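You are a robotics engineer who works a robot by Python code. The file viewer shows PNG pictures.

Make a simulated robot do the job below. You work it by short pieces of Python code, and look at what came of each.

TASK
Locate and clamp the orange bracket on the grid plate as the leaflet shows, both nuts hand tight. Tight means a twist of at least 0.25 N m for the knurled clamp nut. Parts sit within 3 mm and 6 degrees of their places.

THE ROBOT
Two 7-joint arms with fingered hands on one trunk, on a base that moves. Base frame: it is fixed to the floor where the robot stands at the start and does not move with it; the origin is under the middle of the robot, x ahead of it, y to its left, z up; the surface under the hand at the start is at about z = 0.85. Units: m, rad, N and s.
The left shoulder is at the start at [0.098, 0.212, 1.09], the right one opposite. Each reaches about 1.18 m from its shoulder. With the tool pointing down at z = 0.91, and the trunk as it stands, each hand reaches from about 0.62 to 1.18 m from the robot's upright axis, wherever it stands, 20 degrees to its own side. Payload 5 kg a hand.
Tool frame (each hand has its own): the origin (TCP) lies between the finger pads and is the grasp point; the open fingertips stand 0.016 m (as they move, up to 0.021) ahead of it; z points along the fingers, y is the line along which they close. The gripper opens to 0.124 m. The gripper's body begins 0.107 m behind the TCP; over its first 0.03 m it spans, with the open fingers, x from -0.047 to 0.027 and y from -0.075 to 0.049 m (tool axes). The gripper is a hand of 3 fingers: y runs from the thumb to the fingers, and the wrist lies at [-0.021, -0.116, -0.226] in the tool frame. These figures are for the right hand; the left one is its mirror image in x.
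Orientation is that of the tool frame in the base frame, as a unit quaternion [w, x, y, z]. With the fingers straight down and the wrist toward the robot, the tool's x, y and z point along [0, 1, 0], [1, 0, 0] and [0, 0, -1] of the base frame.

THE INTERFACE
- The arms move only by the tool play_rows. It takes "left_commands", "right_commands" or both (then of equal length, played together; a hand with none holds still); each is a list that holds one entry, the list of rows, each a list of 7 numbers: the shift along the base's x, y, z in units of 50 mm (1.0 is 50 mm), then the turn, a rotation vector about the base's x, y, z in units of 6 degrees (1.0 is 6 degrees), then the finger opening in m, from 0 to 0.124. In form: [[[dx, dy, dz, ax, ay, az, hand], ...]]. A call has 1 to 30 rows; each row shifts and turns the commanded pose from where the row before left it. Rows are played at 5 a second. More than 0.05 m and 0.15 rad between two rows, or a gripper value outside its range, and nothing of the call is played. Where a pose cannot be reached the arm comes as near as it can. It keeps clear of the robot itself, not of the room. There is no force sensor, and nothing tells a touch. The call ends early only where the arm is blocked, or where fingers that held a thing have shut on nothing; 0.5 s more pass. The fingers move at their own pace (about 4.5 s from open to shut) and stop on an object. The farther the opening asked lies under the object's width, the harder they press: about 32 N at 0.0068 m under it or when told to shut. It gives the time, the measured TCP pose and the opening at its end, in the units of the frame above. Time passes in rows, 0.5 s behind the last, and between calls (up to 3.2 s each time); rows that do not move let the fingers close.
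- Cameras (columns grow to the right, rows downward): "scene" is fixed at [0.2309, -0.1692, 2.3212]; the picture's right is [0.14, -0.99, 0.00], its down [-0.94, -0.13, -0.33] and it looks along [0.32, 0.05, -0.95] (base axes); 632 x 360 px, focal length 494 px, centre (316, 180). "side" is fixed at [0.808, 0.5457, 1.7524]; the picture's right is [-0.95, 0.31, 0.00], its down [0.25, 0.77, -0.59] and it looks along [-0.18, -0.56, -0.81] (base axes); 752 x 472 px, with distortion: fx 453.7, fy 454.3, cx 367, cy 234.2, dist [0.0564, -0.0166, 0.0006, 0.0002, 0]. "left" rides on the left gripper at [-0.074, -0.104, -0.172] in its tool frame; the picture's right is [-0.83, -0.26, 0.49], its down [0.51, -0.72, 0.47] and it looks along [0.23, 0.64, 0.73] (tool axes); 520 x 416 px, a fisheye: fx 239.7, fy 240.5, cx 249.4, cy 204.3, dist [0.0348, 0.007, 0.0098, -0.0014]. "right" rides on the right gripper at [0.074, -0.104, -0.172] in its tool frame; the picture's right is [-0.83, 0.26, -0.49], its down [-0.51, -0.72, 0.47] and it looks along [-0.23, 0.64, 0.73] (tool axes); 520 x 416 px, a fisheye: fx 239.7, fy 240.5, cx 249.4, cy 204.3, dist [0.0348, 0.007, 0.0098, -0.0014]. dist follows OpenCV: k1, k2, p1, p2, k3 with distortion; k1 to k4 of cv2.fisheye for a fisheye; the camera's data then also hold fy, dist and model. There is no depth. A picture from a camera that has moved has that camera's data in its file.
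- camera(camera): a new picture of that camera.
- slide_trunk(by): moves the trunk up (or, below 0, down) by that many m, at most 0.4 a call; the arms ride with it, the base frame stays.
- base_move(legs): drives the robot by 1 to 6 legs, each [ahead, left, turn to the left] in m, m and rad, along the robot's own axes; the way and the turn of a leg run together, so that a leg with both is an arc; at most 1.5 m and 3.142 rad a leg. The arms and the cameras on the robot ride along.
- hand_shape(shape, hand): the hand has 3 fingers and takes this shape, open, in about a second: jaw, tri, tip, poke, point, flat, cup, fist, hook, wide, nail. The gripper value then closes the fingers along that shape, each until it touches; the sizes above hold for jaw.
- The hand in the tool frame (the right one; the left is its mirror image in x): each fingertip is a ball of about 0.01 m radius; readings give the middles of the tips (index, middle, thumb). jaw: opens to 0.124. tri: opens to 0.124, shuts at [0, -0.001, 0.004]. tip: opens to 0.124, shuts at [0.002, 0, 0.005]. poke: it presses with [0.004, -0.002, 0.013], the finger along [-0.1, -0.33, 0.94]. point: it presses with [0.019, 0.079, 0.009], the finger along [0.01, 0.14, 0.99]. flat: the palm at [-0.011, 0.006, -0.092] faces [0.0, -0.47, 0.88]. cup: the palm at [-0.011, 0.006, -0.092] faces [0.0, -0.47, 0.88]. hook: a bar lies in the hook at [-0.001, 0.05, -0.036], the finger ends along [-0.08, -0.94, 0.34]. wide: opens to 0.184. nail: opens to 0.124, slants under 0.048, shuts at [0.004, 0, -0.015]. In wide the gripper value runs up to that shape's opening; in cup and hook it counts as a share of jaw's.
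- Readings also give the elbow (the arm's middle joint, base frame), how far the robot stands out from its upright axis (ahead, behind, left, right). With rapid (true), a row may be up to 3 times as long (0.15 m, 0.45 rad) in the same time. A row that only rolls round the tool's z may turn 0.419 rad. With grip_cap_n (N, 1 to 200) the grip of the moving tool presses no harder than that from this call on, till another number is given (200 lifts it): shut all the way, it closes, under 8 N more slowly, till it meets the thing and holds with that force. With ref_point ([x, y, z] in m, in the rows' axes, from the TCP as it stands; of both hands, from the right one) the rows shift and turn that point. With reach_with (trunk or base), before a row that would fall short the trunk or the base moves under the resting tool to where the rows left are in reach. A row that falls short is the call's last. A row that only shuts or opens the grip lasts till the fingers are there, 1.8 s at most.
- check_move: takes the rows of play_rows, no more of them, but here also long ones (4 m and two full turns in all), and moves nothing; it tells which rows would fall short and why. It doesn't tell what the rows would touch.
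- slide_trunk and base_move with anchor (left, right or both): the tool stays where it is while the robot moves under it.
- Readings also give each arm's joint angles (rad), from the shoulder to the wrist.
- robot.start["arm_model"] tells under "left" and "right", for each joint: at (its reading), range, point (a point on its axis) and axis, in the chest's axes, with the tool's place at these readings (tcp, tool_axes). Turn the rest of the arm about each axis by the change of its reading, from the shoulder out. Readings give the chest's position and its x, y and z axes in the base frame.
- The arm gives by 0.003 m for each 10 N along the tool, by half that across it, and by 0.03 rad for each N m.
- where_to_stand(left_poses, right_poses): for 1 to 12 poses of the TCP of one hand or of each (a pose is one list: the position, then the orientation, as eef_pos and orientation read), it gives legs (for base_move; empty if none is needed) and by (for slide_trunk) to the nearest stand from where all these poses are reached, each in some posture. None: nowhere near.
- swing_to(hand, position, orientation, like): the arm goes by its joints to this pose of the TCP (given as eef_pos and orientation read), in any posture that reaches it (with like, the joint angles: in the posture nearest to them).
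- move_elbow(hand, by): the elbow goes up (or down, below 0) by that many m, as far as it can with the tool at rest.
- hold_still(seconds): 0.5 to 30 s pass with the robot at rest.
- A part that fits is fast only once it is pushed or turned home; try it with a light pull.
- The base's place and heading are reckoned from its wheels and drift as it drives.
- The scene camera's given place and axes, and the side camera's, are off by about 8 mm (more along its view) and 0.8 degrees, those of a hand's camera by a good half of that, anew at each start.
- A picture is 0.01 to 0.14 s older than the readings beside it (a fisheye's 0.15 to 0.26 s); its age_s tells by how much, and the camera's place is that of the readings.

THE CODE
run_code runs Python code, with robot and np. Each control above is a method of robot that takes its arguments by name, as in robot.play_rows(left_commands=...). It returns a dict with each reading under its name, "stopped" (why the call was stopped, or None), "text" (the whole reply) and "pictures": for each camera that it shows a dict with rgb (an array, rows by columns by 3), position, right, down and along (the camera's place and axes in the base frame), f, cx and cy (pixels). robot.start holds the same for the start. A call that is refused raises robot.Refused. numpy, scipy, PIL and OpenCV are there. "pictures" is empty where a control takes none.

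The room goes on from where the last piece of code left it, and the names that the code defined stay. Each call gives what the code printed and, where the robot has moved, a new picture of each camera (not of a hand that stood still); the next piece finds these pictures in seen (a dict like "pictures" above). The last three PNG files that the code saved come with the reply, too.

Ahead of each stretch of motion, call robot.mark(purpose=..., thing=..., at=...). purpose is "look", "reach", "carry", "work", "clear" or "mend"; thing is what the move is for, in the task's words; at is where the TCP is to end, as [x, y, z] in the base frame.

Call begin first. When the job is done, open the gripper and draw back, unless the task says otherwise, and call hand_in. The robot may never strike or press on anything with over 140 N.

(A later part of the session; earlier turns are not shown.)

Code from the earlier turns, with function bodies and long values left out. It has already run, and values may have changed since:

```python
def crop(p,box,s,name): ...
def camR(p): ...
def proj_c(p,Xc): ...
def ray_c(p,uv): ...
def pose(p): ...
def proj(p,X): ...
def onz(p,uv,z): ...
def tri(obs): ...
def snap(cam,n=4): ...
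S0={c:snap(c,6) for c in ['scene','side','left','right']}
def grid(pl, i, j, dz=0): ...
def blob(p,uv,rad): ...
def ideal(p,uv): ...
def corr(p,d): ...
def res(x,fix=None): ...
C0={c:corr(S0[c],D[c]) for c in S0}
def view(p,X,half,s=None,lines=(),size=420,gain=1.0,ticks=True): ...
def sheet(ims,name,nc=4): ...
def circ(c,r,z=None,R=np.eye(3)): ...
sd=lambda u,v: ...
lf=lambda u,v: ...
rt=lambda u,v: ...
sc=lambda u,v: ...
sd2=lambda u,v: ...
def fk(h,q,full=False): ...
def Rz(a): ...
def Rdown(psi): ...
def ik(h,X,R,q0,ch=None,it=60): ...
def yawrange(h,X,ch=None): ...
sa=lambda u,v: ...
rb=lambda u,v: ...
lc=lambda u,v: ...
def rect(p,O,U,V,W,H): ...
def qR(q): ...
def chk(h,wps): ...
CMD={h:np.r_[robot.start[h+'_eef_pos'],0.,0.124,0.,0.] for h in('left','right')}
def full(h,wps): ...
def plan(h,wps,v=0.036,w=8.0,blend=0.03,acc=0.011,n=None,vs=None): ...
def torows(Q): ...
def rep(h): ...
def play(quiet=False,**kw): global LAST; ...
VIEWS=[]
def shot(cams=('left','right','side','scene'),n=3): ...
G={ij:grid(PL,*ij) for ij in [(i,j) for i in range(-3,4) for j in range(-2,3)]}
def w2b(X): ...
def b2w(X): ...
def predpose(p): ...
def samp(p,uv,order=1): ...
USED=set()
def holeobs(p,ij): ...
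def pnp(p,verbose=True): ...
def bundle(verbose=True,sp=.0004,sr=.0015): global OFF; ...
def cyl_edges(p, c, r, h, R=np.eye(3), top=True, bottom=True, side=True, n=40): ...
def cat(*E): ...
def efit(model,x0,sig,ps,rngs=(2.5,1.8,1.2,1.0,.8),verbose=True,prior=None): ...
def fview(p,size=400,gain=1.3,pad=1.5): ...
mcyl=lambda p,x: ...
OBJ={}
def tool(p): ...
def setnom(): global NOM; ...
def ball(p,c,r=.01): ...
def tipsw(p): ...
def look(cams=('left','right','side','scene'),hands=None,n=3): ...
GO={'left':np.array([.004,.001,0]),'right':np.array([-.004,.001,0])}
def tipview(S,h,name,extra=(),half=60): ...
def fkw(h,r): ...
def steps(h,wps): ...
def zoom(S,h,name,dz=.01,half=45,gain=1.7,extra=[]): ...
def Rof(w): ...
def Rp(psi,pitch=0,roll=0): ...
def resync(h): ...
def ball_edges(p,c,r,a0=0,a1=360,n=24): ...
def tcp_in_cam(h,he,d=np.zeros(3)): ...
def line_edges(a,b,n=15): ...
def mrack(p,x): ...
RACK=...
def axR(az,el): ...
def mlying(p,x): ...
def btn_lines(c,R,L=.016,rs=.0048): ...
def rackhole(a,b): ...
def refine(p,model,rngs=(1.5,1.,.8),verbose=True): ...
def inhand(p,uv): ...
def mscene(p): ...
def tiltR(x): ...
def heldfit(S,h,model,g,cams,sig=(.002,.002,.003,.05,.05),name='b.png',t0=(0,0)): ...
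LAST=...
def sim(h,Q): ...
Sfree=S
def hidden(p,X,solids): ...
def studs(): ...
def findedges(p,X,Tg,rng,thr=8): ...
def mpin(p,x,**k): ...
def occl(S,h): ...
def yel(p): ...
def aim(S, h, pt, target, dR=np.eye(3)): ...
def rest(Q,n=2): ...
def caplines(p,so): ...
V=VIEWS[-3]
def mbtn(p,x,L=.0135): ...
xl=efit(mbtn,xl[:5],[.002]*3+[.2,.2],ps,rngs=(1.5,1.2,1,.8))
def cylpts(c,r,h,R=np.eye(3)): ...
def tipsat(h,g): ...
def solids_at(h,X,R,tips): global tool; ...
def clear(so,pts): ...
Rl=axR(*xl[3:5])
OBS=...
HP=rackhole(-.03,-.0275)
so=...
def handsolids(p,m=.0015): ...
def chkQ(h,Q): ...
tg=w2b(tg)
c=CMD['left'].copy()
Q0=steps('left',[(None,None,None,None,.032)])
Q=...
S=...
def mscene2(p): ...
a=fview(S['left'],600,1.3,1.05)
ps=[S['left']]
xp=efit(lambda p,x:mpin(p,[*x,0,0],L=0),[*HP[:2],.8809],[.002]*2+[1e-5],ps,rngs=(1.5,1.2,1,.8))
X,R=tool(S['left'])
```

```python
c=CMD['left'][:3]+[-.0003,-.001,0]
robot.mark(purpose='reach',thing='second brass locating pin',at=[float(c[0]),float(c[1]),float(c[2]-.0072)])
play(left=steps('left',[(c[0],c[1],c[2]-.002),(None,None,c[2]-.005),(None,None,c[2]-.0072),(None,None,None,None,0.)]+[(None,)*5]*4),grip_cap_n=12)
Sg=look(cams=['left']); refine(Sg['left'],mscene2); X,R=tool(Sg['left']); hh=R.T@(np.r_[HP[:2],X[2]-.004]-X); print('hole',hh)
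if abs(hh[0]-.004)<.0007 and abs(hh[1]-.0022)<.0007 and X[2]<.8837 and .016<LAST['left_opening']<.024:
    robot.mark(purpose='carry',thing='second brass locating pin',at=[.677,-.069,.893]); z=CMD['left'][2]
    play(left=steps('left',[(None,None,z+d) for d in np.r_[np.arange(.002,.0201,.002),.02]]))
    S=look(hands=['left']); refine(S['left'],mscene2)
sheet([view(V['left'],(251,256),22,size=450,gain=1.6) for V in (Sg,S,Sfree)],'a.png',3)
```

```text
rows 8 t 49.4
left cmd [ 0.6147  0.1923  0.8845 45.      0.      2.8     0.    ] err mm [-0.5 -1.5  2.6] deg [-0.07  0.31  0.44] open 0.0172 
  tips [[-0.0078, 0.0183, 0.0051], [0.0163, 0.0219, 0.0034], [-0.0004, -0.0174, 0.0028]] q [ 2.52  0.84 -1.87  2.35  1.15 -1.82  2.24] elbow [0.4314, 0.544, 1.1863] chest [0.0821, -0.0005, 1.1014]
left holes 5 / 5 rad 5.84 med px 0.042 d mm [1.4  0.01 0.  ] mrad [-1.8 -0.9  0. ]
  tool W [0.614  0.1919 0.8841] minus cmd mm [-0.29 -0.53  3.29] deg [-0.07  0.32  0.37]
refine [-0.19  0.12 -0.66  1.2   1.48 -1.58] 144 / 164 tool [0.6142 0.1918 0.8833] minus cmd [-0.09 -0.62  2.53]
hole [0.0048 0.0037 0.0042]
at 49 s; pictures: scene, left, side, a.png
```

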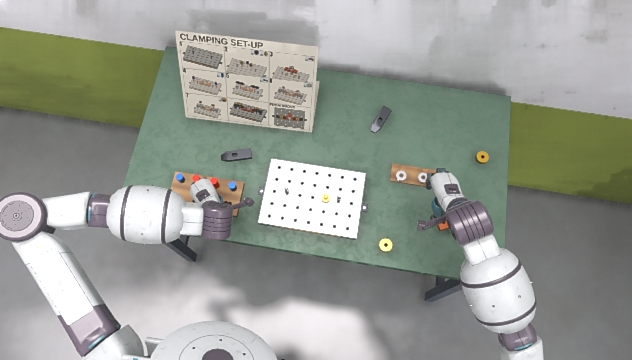

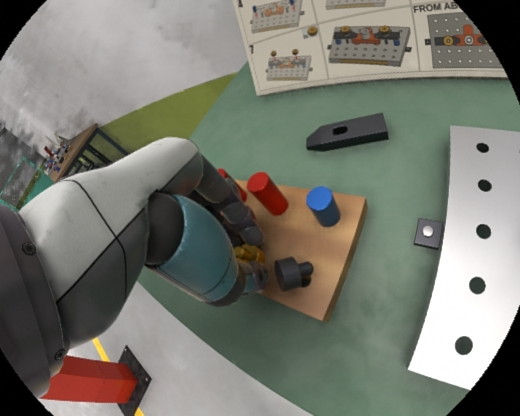

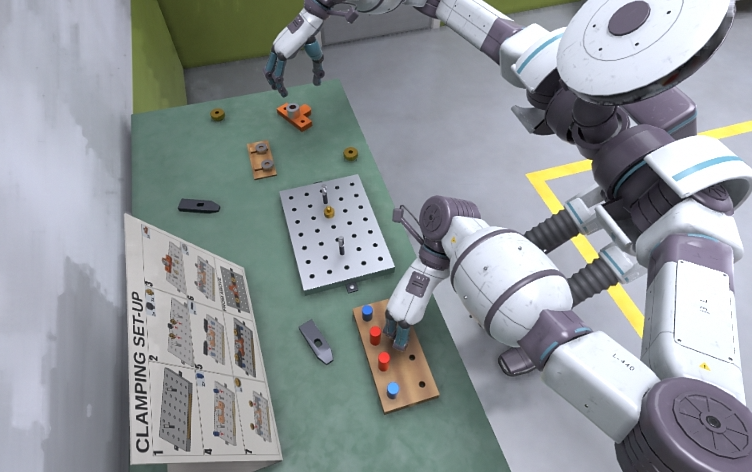

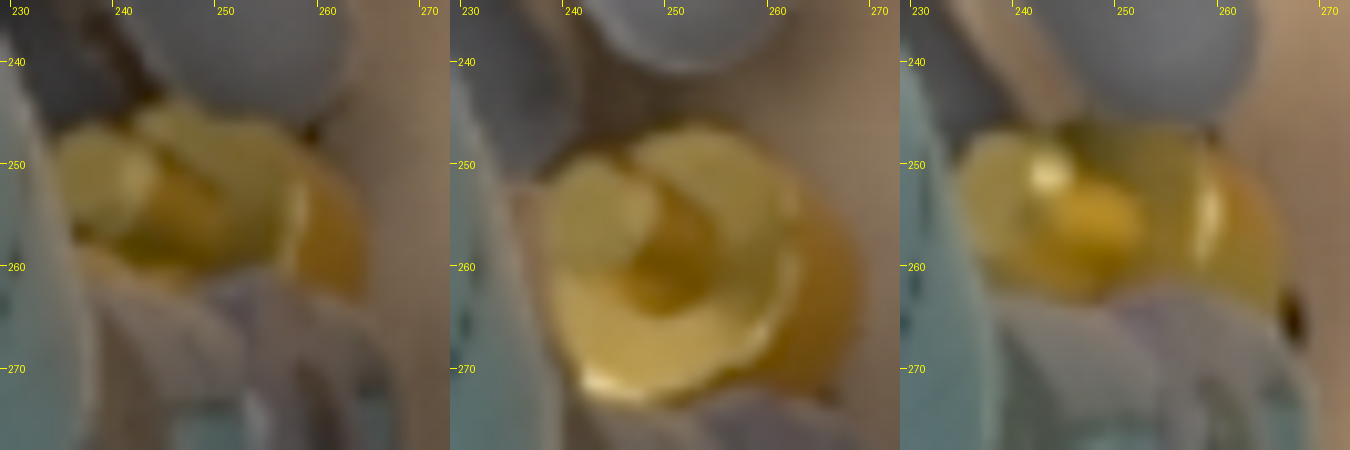

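```python
robot.mark(purpose='carry',thing='second brass locating pin',at=[.677,-.069,.893]); c=CMD['left'].copy(); z=c[2]
play(left=steps('left',[(c[0]+.0002,c[1]+.0008,z+.002)]+[(None,None,z+d) for d in (.004,.006,.008,.008,.008)]))
S=look(cams=['left']); refine(S['left'],mscene2); X,R=tool(S['left']); print('hole',R.T@(np.r_[HP[:2],X[2]-.004]-X))
for V in (Sg,S):
    occl(V,'left'); heldfit(V,'left',lambda p,x:mpin(p,x,L=0),[.004,.003,.0026 if V is Sg else .003],['left'],sig=(.002,.002,.0002,.04,.04))
sheet([view(V['left'],(251,256),22,size=450,gain=1.6) for V in (Sg,S,Sfree)],'a.png',3)
```

```text
rows 6 t 50.9
left cmd [ 0.6149  0.1931  0.8925 45.      0.      2.8     0.    ] err mm [-0.6 -0.2 -1.3] deg [0.14 0.22 0.45] open 0.02 
  tips [[-0.009, 0.0193, 0.005], [0.0151, 0.0222, 0.004], [0.0013, -0.0167, 0.0033]] q [ 2.53  0.84 -1.88  2.35  1.15 -1.82  2.24] elbow [0.4287, 0.5441, 1.1943] chest [0.0819, -0.0003, 1.1031]
left holes 5 / 5 rad 5.86 med px 0.03 d mm [ 1.39 -0.52 -0.73] mrad [0.  0.6 0.4]
  tool W [0.614  0.1943 0.8885] minus cmd mm [-0.51  1.   -0.25] deg [0.18 0.31 0.44]
refine [-0.29 -0.16 -0.78  2.07  0.34 -1.92] 146 / 163 tool [0.6142 0.1941 0.8878] minus cmd [-0.34  0.84 -0.96]
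hole [0.0032 0.0021 0.0041]
fit [613.55 197.54 880.86  -8.83  16.08] +- [ 0.09  0.21  0.2  13.09  8.62] ['26/102']
in tool [4.48 3.48 2.63] tilt deg [-0.5  0.9] axis in tool [-0.005  0.062 -0.998]
fit [613.79 199.83 885.02 -27.83 -28.62] +- [ 0.12  0.19  0.2  14.73  8.93] ['24/102']
in tool [4.28 3.68 3.02] tilt deg [-1.6 -1.6] axis in tool [ 0.044  0.049 -0.998]
at 51 s; pictures: scene, left, side, b.png, a.png
```

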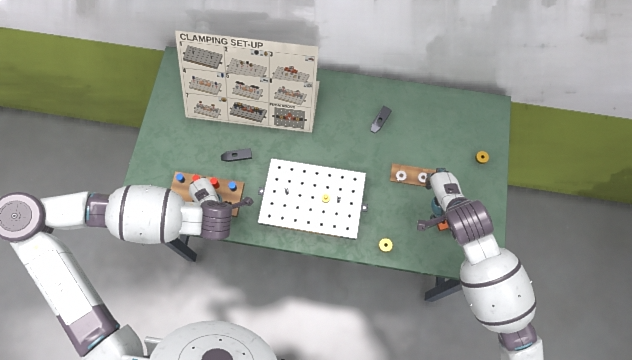

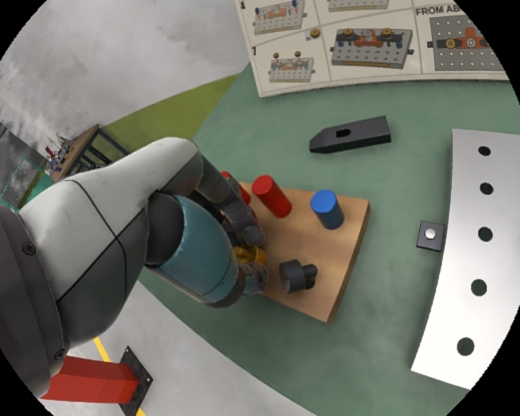

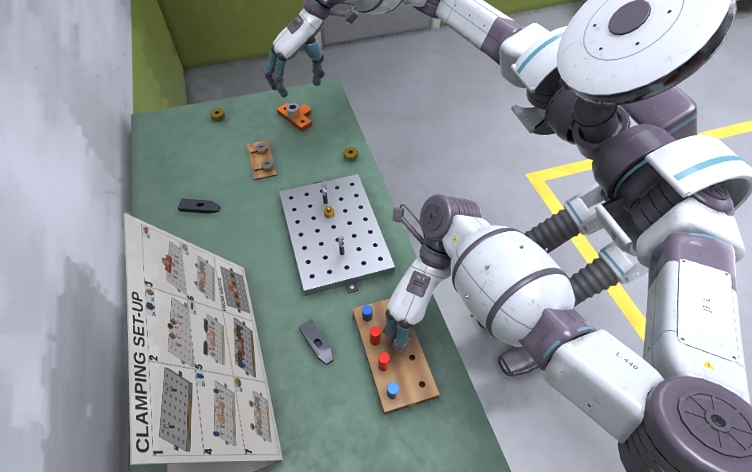

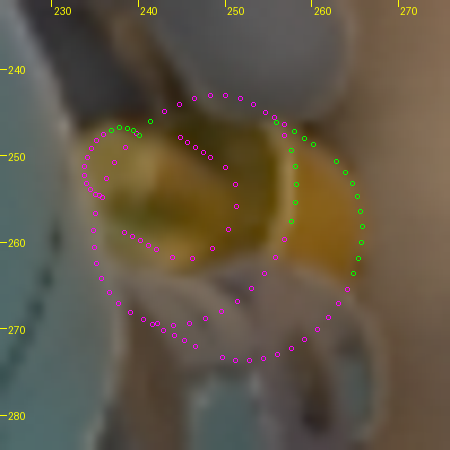

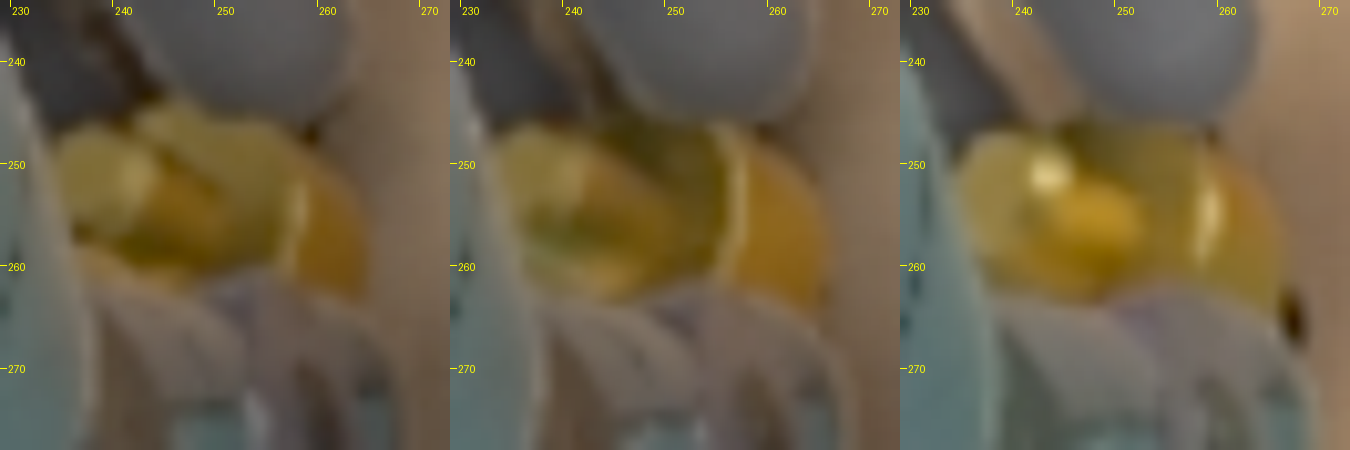

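```python
c=CMD['left'].copy(); S1=S
play(left=steps('left',[(c[0],c[1]-.0013,c[2])]+[(None,)*3]*2))
S=look(cams=['left']); refine(S['left'],mscene2); X,R=tool(S['left']); print('hole',R.T@(np.r_[HP[:2],X[2]-.004]-X))
for V in (S1,S):
    occl(V,'left'); xp=heldfit(V,'left',lambda p,x:mpin(p,x,L=0),[.005,.003,.003],['left'],sig=(.002,.002,.0002,.1,.1),t0=(-.08,0)); print('end',(xp[:3]-tiltR(xp[3:5])[:,2]*.028-HP)*1e3)
sheet([view(V['left'],(251,256),22,size=450,gain=1.6) for V in (Sg,S1,S)],'a.png',3)
```

```text
rows 3 t 51.6
left cmd [ 0.6149  0.1918  0.8925 45.      0.      2.8     0.    ] err mm [-1.5  0.6 -0.2] deg [0.25 0.18 0.34] open 0.0187 
  tips [[-0.009, 0.0193, 0.005], [0.0151, 0.0222, 0.004], [0.0009, -0.016, 0.0025]] q [ 2.53  0.84 -1.88  2.35  1.15 -1.83  2.24] elbow [0.4306, 0.543, 1.1923] chest [0.082, -0.0003, 1.1031]
left holes 5 / 5 rad 5.82 med px 0.027 d mm [ 1.26  0.15 -1.16] mrad [ 0.5 -0.4  0.1]
  tool W [0.6141 0.1934 0.8888] minus cmd mm [-0.43  1.41 -0.02] deg [0.34 0.28 0.43]
refine [-0.28  0.35 -0.8   0.87  2.56 -2.42] 148 / 165 tool [0.6142 0.1933 0.8877] minus cmd [-0.27  1.32 -1.08]
hole [0.0038 0.0026 0.0041]
fit [ 613.08  200.48  885.04 -138.76  -73.95] +- [ 0.11  0.21  0.2  21.15 14.58] ['25/102']
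in tool [5.24 3.64 3.  ] tilt deg [-8.  -4.2] axis in tool [ 0.153  0.095 -0.984]
end [ 1.6672 -1.3722 -9.381 ]
fit [ 612.85  199.45  884.91 -117.7  -106.86] +- [ 0.11  0.2   0.2  16.3  13.69] ['25/102']
in tool [5.31 3.27 3.  ] tilt deg [-6.7 -6.1] axis in tool [ 0.162  0.058 -0.985]
end [ 2.3529 -1.8086 -9.5086]
at 52 s; pictures: scene, side, b.png, a.png
```

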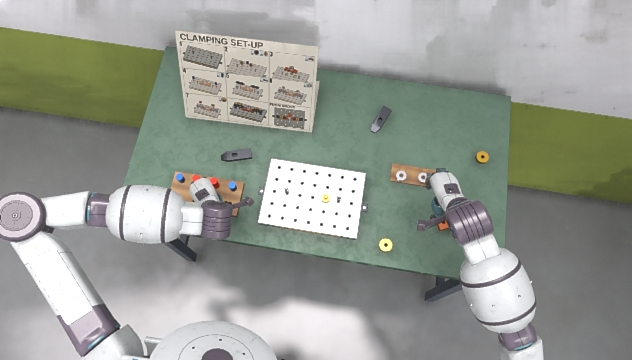

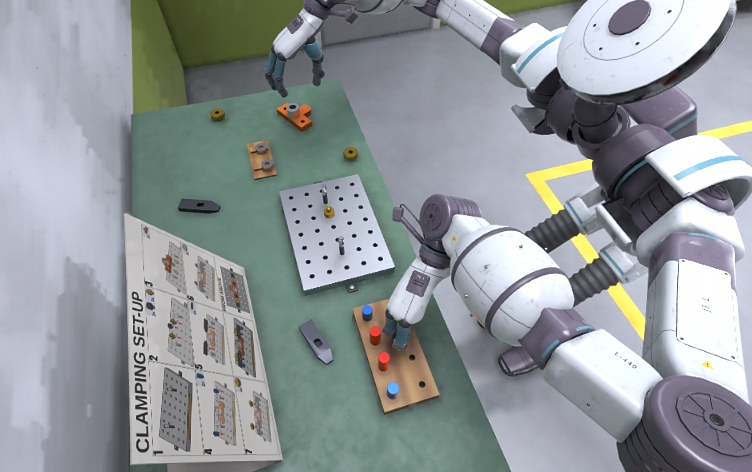

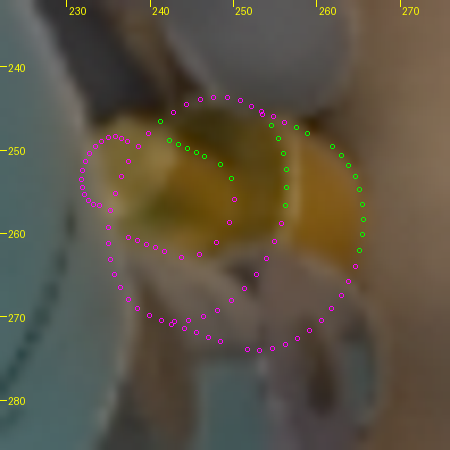

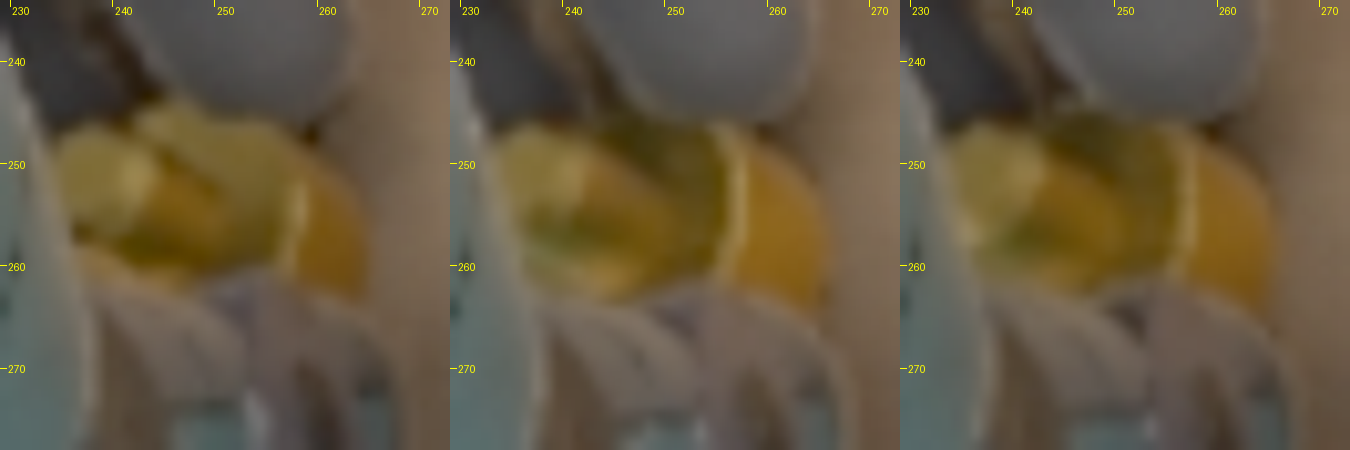

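```python
c=CMD['left'].copy(); S2=S
play(left=steps('left',[(c[0]-.0003,c[1]+.0003,c[2]+.001)]+[(None,None,c[2]+d) for d in (.0025,.004,.005,.005)]))
S=look(cams=['left']); refine(S['left'],mscene2); X,R=tool(S['left']); print('hole',R.T@(np.r_[HP[:2],X[2]-.004]-X))
for V in (S,):
    occl(V,'left'); xp=heldfit(V,'left',lambda p,x:mpin(p,x,L=0),[.005,.003,.003],['left'],sig=(.002,.002,.0002,.1,.1),t0=(-.08,0)); print('end',(xp[:3]-tiltR(xp[3:5])[:,2]*.028-HP)*1e3)
sheet([view(V['left'],(251,256),22,size=450,gain=1.6) for V in (Sg,S2,S)],'a.png',3)
```

```text
rows 5 t 52.9
left cmd [ 0.6146  0.1921  0.8975 45.      0.      2.8     0.    ] err mm [-1.5 -0.9 -0.7] deg [0.19 0.33 0.34] open 0.018 
  tips [[-0.009, 0.0193, 0.005], [0.0151, 0.0222, 0.004], [0.0015, -0.0158, 0.0045]] q [ 2.53  0.84 -1.87  2.34  1.16 -1.83  2.23] elbow [0.4256, 0.5446, 1.1973] chest [0.082, -0.0003, 1.1031]
left holes 5 / 5 rad 5.85 med px 0.02 d mm [ 1.04  0.28 -0.72] mrad [-0.6 -0.9  0.3]
  tool W [0.614  0.1936 0.8933] minus cmd mm [-0.2   1.36 -0.53] deg [0.28 0.33 0.39]
refine [-0.34  0.39 -0.84  0.82  2.69 -2.73] 147 / 166 tool [0.6141 0.1935 0.8921] minus cmd [-0.1   1.28 -1.66]
hole [0.0036 0.0025 0.0041]
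fit [ 612.65  199.26  889.31 -143.59  -80.29] +- [ 0.1   0.19  0.2  18.3  13.73] ['25/102']
in tool [5.05 2.9  3.  ] tilt deg [-8.2 -4.6] axis in tool [ 0.161  0.093 -0.983]
end [ 1.416  -2.7203 -5.0778]
at 53 s; pictures: scene, left, side, b.png, a.png
```

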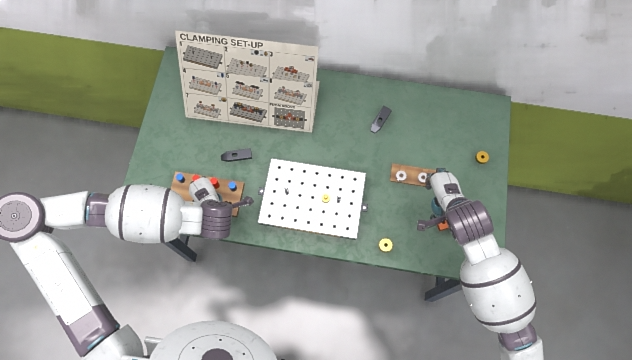

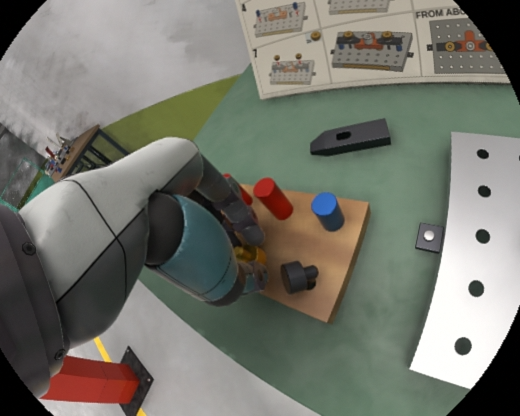

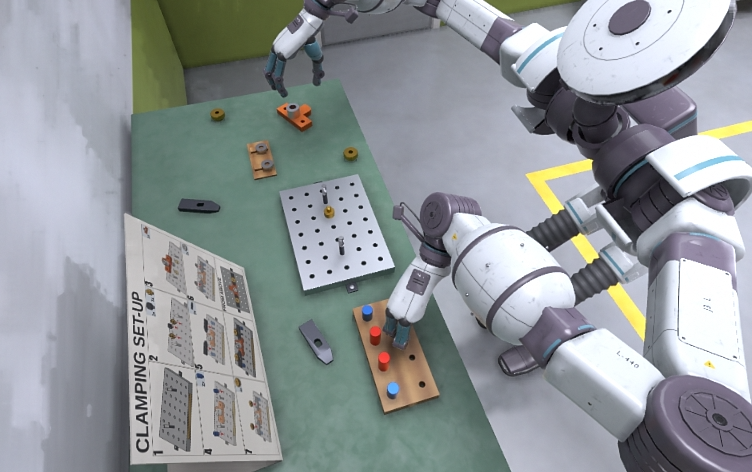

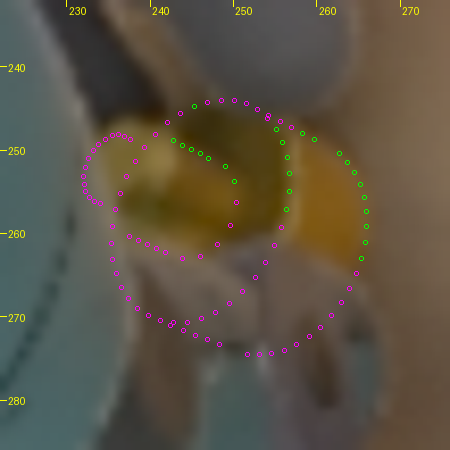

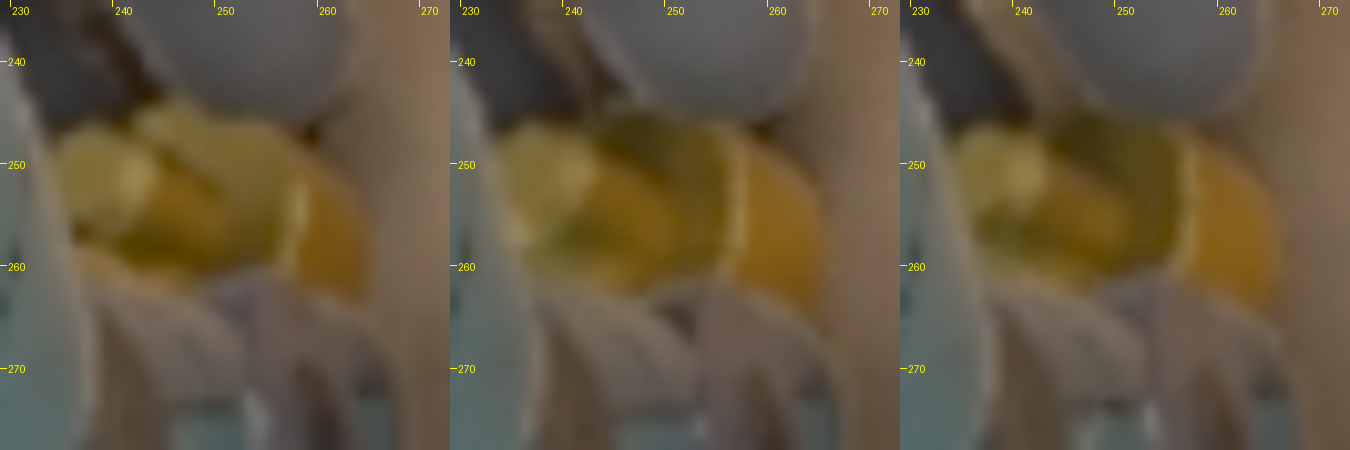

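```python
c=CMD['left'].copy(); S3=S
play(left=steps('left',[(c[0]-.0008,c[1]+.0011,c[2]+.0005)]+[(None,)*3]*2))
S=look(cams=['left']); refine(S['left'],mscene2); X,R=tool(S['left']); print('hole',R.T@(np.r_[HP[:2],X[2]-.004]-X))
for V in (S,):
    occl(V,'left'); xp=heldfit(V,'left',lambda p,x:mpin(p,x,L=0),[.005,.003,.003],['left'],sig=(.002,.002,.0002,.1,.1),t0=(-.08,0)); print('end',(xp[:3]-tiltR(xp[3:5])[:,2]*.028-HP)*1e3)
sheet([view(V['left'],(251,256),22,size=450,gain=1.6) for V in (S2,S3,S)],'a.png',3)
```

```text
rows 3 t 53.7
left cmd [ 0.6138  0.1932  0.898  45.      0.      2.8     0.    ] err mm [-0.3 -0.6 -1. ] deg [0.14 0.22 0.45] open 0.0192 
  tips [[-0.009, 0.0193, 0.005], [0.0151, 0.0222, 0.004], [-0.001, -0.0161, 0.0036]] q [ 2.53  0.84 -1.87  2.35  1.16 -1.83  2.23] elbow [0.4278, 0.5461, 1.1961] chest [0.082, -0.0004, 1.1031]
left holes 5 / 5 rad 5.84 med px 0.028 d mm [0.23 0.56 0.4 ] mrad [-1.6 -1.6 -0.4]
  tool W [0.613  0.1942 0.8946] minus cmd mm [-0.44  0.84  0.34] deg [0.25 0.26 0.4 ]
refine [-0.17  0.35 -0.64  0.43  2.26 -1.73] 151 / 166 tool [0.6131 0.1942 0.8937] minus cmd [-0.3   0.8  -0.55]
hole [0.0024 0.0028 0.0041]
fit [ 612.94  199.93  890.91 -120.1   -15.2 ] +- [ 0.12  0.19  0.2  14.49  9.47] ['25/102']
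in tool [4.16 3.85 3.05] tilt deg [-6.9 -0.9] axis in tool [ 0.098  0.123 -0.988]
end [-0.1076 -1.4053 -3.655 ]
at 54 s; pictures: scene, side, b.png, a.png
```

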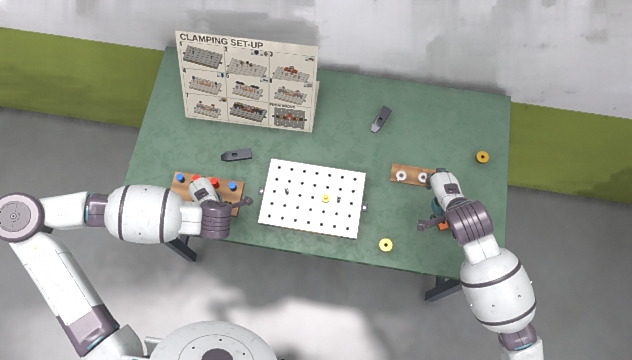

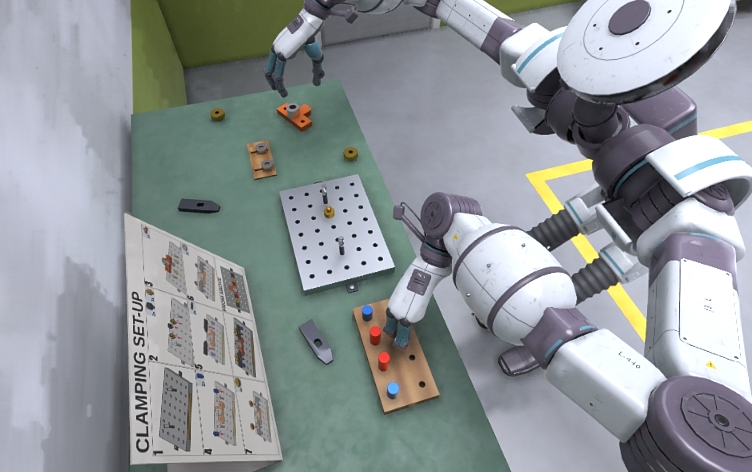

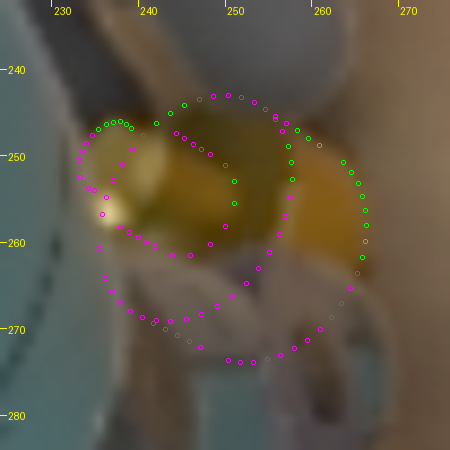

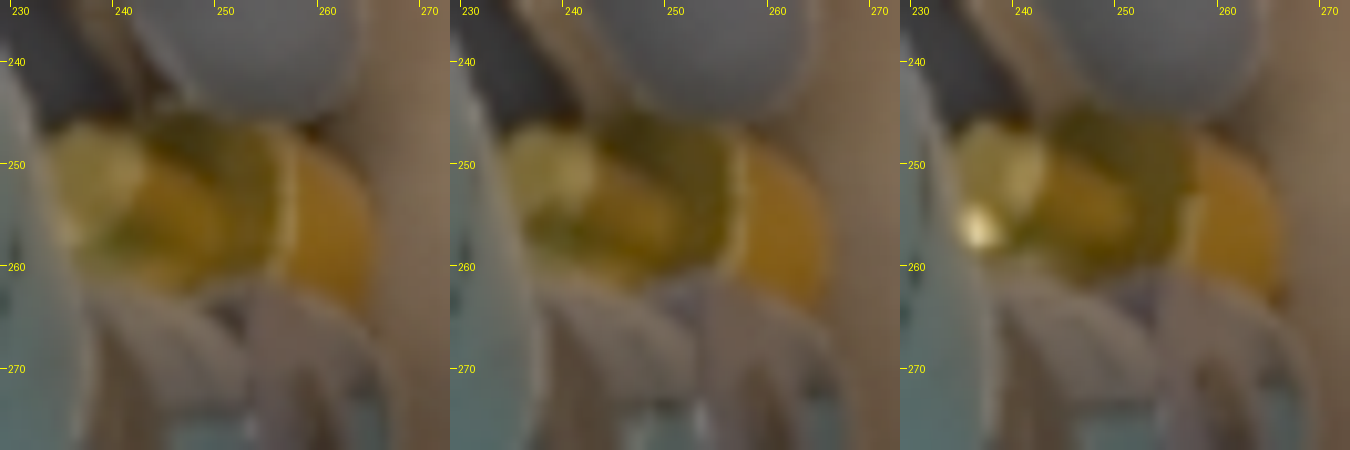

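```python
c=CMD['left'].copy(); S4=S
play(left=steps('left',[(c[0],c[1]+.0005,c[2]+.001)]+[(None,None,c[2]+d) for d in (.0025,.004,.0055,.007,.0085,.0085)]))
S=look(cams=['left'])
sheet([view(V['left'],(251,256),22,size=450,gain=1.6) for V in (S3,S4,S)],'a.png',3)
```

```text
rows 7 t 55.6
left cmd [ 0.6138  0.1937  0.9065 45.      0.      2.8     0.    ] err mm [-0.3 -0.9  0.1] deg [0.08 0.37 0.45] open 0.0172 
  tips [[-0.009, 0.0193, 0.005], [0.0155, 0.0207, 0.0035], [0.0005, -0.016, 0.0038]] q [ 2.54  0.84 -1.86  2.35  1.18 -1.84  2.22] elbow [0.4244, 0.545, 1.1983] chest [0.082, -0.0004, 1.1031]
left holes 5 / 5 rad 5.81 med px 0.039 d mm [ 0.21 -0.03 -0.1 ] mrad [-0.6 -0.7 -1.1]
  tool W [0.6136 0.1947 0.9031] minus cmd mm [0.15 0.88 0.27] deg [0.22 0.28 0.41]
at 56 s; pictures: scene, left, side, a.png
```

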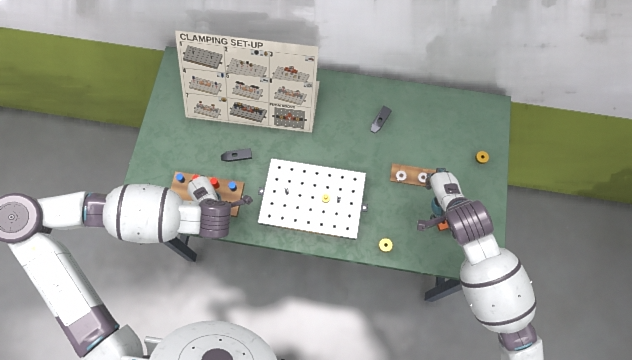

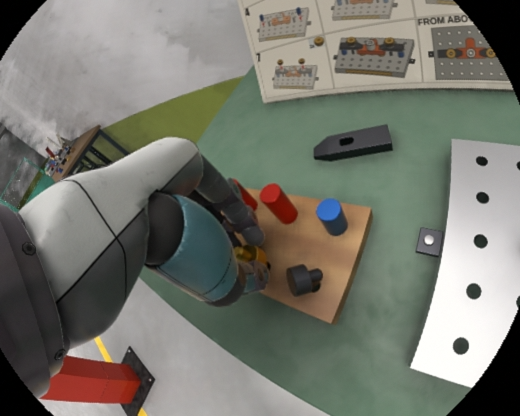

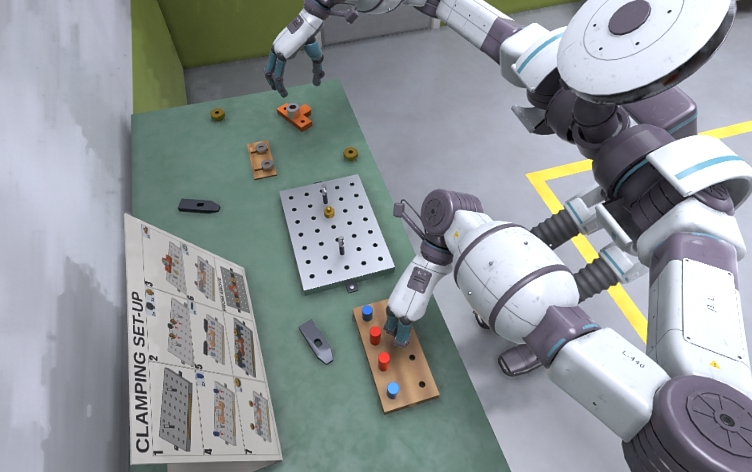

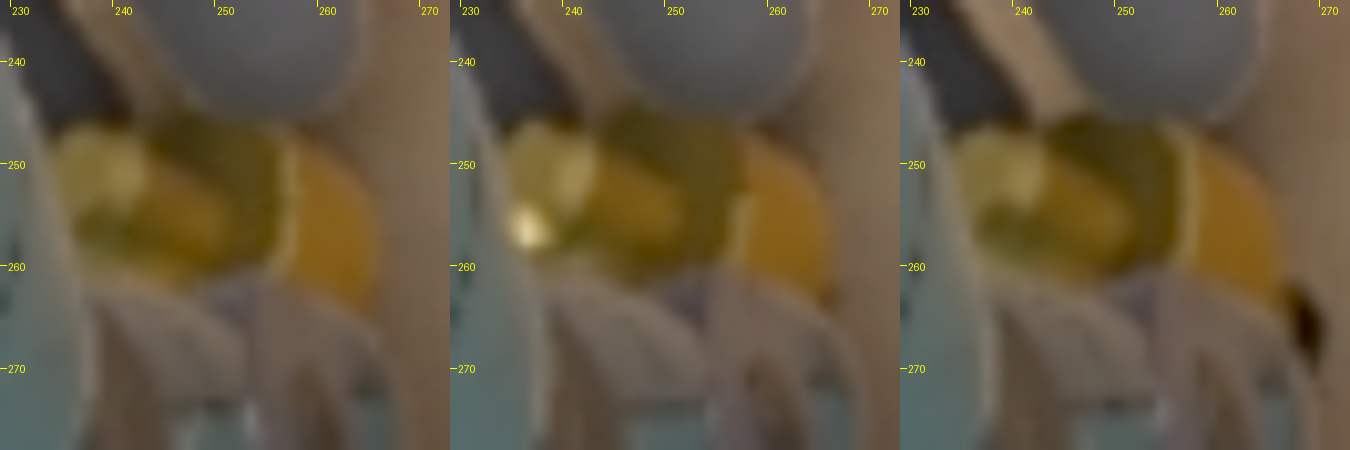

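```python
tg=G[(1,0)]-Rp(-10,5,6)@[.0045,.003,.0035]; tg[2]=.909; tg=w2b(tg)-[.0006,.0002,0]
c=CMD['left']
Q=rest(plan('left',[(None,None,c[2]+.003),(c[0],c[1],.99),(tg[0],tg[1]-.002,.99,-10,None,5,6),(*tg,)],vs=[.003,.022,.032,.017],blend=[0,(.04,.05),(.03,.022)],acc=.007))
sim('left',Q)
if chkQ('left',Q):
    play(left=Q); S=look(); occl(S,'left')
    xp=heldfit(S,'left',lambda p,x:mpin(p,x,L=0),[.0045,.003,.0035],['left','side','right']); print('   end',((xp[:3]-tiltR(xp[3:5])[:,2]*.028-G[(1,0)])*1e3).round(2),'top',(xp[:3]-G[(1,0)])*1e3)
```

```text
elbow/wrist/err [[0.423, 0.548, 1.198, 0.509, 0.119, 1.126, 0.0], [0.48, 0.452, 1.254, 0.521, 0.013, 1.207, 0.0], [0.528, 0.386, 1.213, 0.542, -0.049, 1.128, 0.0]] min elbow z 1.198 q [ 2.49  0.45 -1.79  2.11  1.   -1.42  1.56]
every row is in reach
left fingertips at the last pose, as now bent (base frame): [[0.693, -0.081, 0.908], [0.698, -0.057, 0.912], [0.66, -0.067, 0.908]]
rows 22 t 60.1
left cmd [  0.6753  -0.0699   0.9127 -10.       0.       5.       6.    ] err mm [ 0.1 -0.2 -1. ] deg [ 0.11 -0.05  0.47] open 0.018 
  tips [[-0.009, 0.0193, 0.005], [0.0155, 0.0207, 0.0035], [0.0005, -0.016, 0.0038]] q [ 2.5   0.44 -1.8   2.11  1.01 -1.42  1.57] elbow [0.5272, 0.3825, 1.213] chest [0.0819, 0.0004, 1.1032]
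left holes 21 / 21 rad 5.7 med px 0.063 d mm [0.91 0.82 0.19] mrad [-1.1 -0.5  0.1]
  tool W [ 0.6755 -0.0691  0.909 ] minus cmd mm [ 0.61  0.64 -0.04] deg [ 0.12 -0.07  0.43]
right holes 17 / 17 rad 5.66 med px 0.047 d mm [-0.54 -0.34 -2.28] mrad [0.5 0.  0.1]
  tool W [ 0.6647 -0.4405  1.0368] minus cmd mm [ 0.03 -0.69  0.52] deg [ 0.01 -0.2  -0.28]
fit [680.45 -64.17 906.3  -25.22  71.  ] +- [ 0.14  0.12  0.18  9.78 13.03] ['24/102', '41/102', '47/102']
in tool [5.33 3.79 3.59] tilt deg [-1.4  4.1] axis in tool [ 0.142  0.153 -0.978]
   end [-1.09  0.47  6.38] top [ 0.8981  1.1727 34.2965]
at 60 s; pictures: scene, left, side, b.png
```

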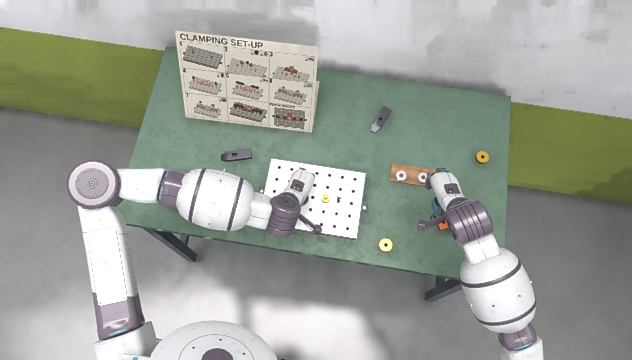

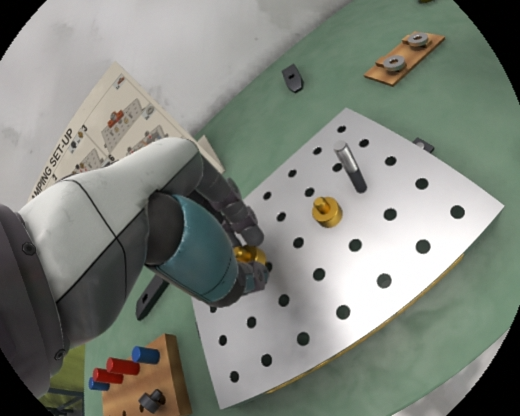

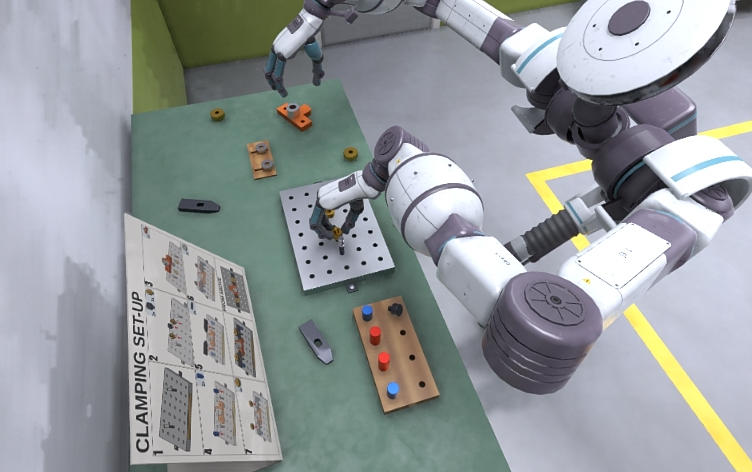

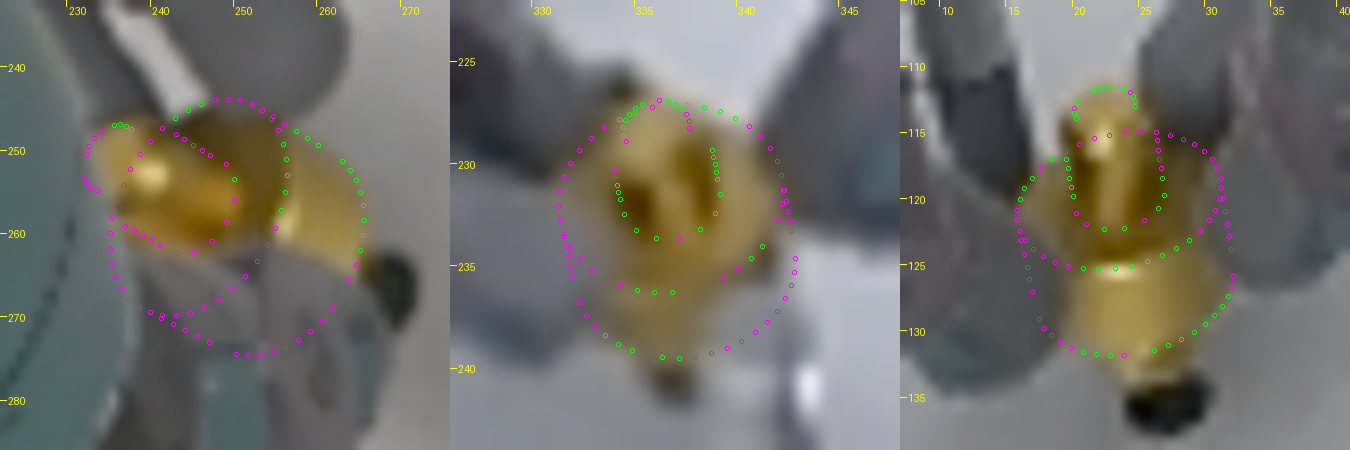

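```python
end=xp[:3]-tiltR(xp[3:5]*.8)[:,2]*.028
w=aim(S,'left',end,G[(1,0)]+[0,0,.0015],tiltR(-xp[3:5]*.7)); print(w)
Q=plan('left',[w],v=.005,acc=.003)
Q=np.vstack([Q]+[Q[-1]-[0,0,d,0,0,0,0] for d in (.001,.003,.0055,.0085,.0115,.014,.014)])
play(left=Q)
S=look(); occl(S,'left')
xp=heldfit(S,'left',lambda p,x:mpin(p,x,L=0),[.005,.0035,.0036],['left','side','right']); print('top',(xp[:3]-G[(1,0)])*1e3)
```

```text
[np.float64(0.6744570131864854), np.float64(-0.07106608339237874), np.float64(0.9076123417878376), np.float64(-10.165377259989826), None, np.float64(7.626797183631312), np.float64(7.5034039563264106)]
rows 12 t 62.6
left cmd [  0.6745  -0.0711   0.8936 -10.1654   0.       7.6268   7.5034] err mm [-0.4  0.9  0.7] deg [-0.01 -0.05  0.38] open 0.0183 
  tips [[-0.009, 0.0193, 0.005], [0.0155, 0.0207, 0.0035], [0.0005, -0.0159, 0.0035]] q [ 2.48  0.42 -1.82  2.14  0.92 -1.44  1.61] elbow [0.5351, 0.3782, 1.2037] chest [0.0816, 0.0006, 1.1032]
left holes 16 / 16 rad 5.72 med px 0.048 d mm [ 1.2  -0.83  1.  ] mrad [-2.9  0.  -0.9]
  tool W [ 0.6743 -0.0711  0.8925] minus cmd mm [ 0.18 -0.16  2.59] deg [ 0.02 -0.03  0.42]
right holes 16 / 16 rad 5.67 med px 0.046 d mm [-0.26 -0.26 -2.15] mrad [0.9 0.4 0.2]
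  tool W [ 0.6648 -0.4404  1.0371] minus cmd mm [ 0.13 -0.53  0.83] deg [ 0.   -0.24 -0.28]
fit [679.65 -65.36 889.91 -11.2   41.4 ] +- [ 0.15  0.12  0.16 12.97 14.77] ['18/102', '40/102', '53/102']
in tool [6.06 3.96 3.93] tilt deg [-0.6  2.4] axis in tool [ 0.147  0.172 -0.974]
top [ 0.097  -0.0125 17.904 ]
at 63 s; pictures: scene, left, side, b.png
```

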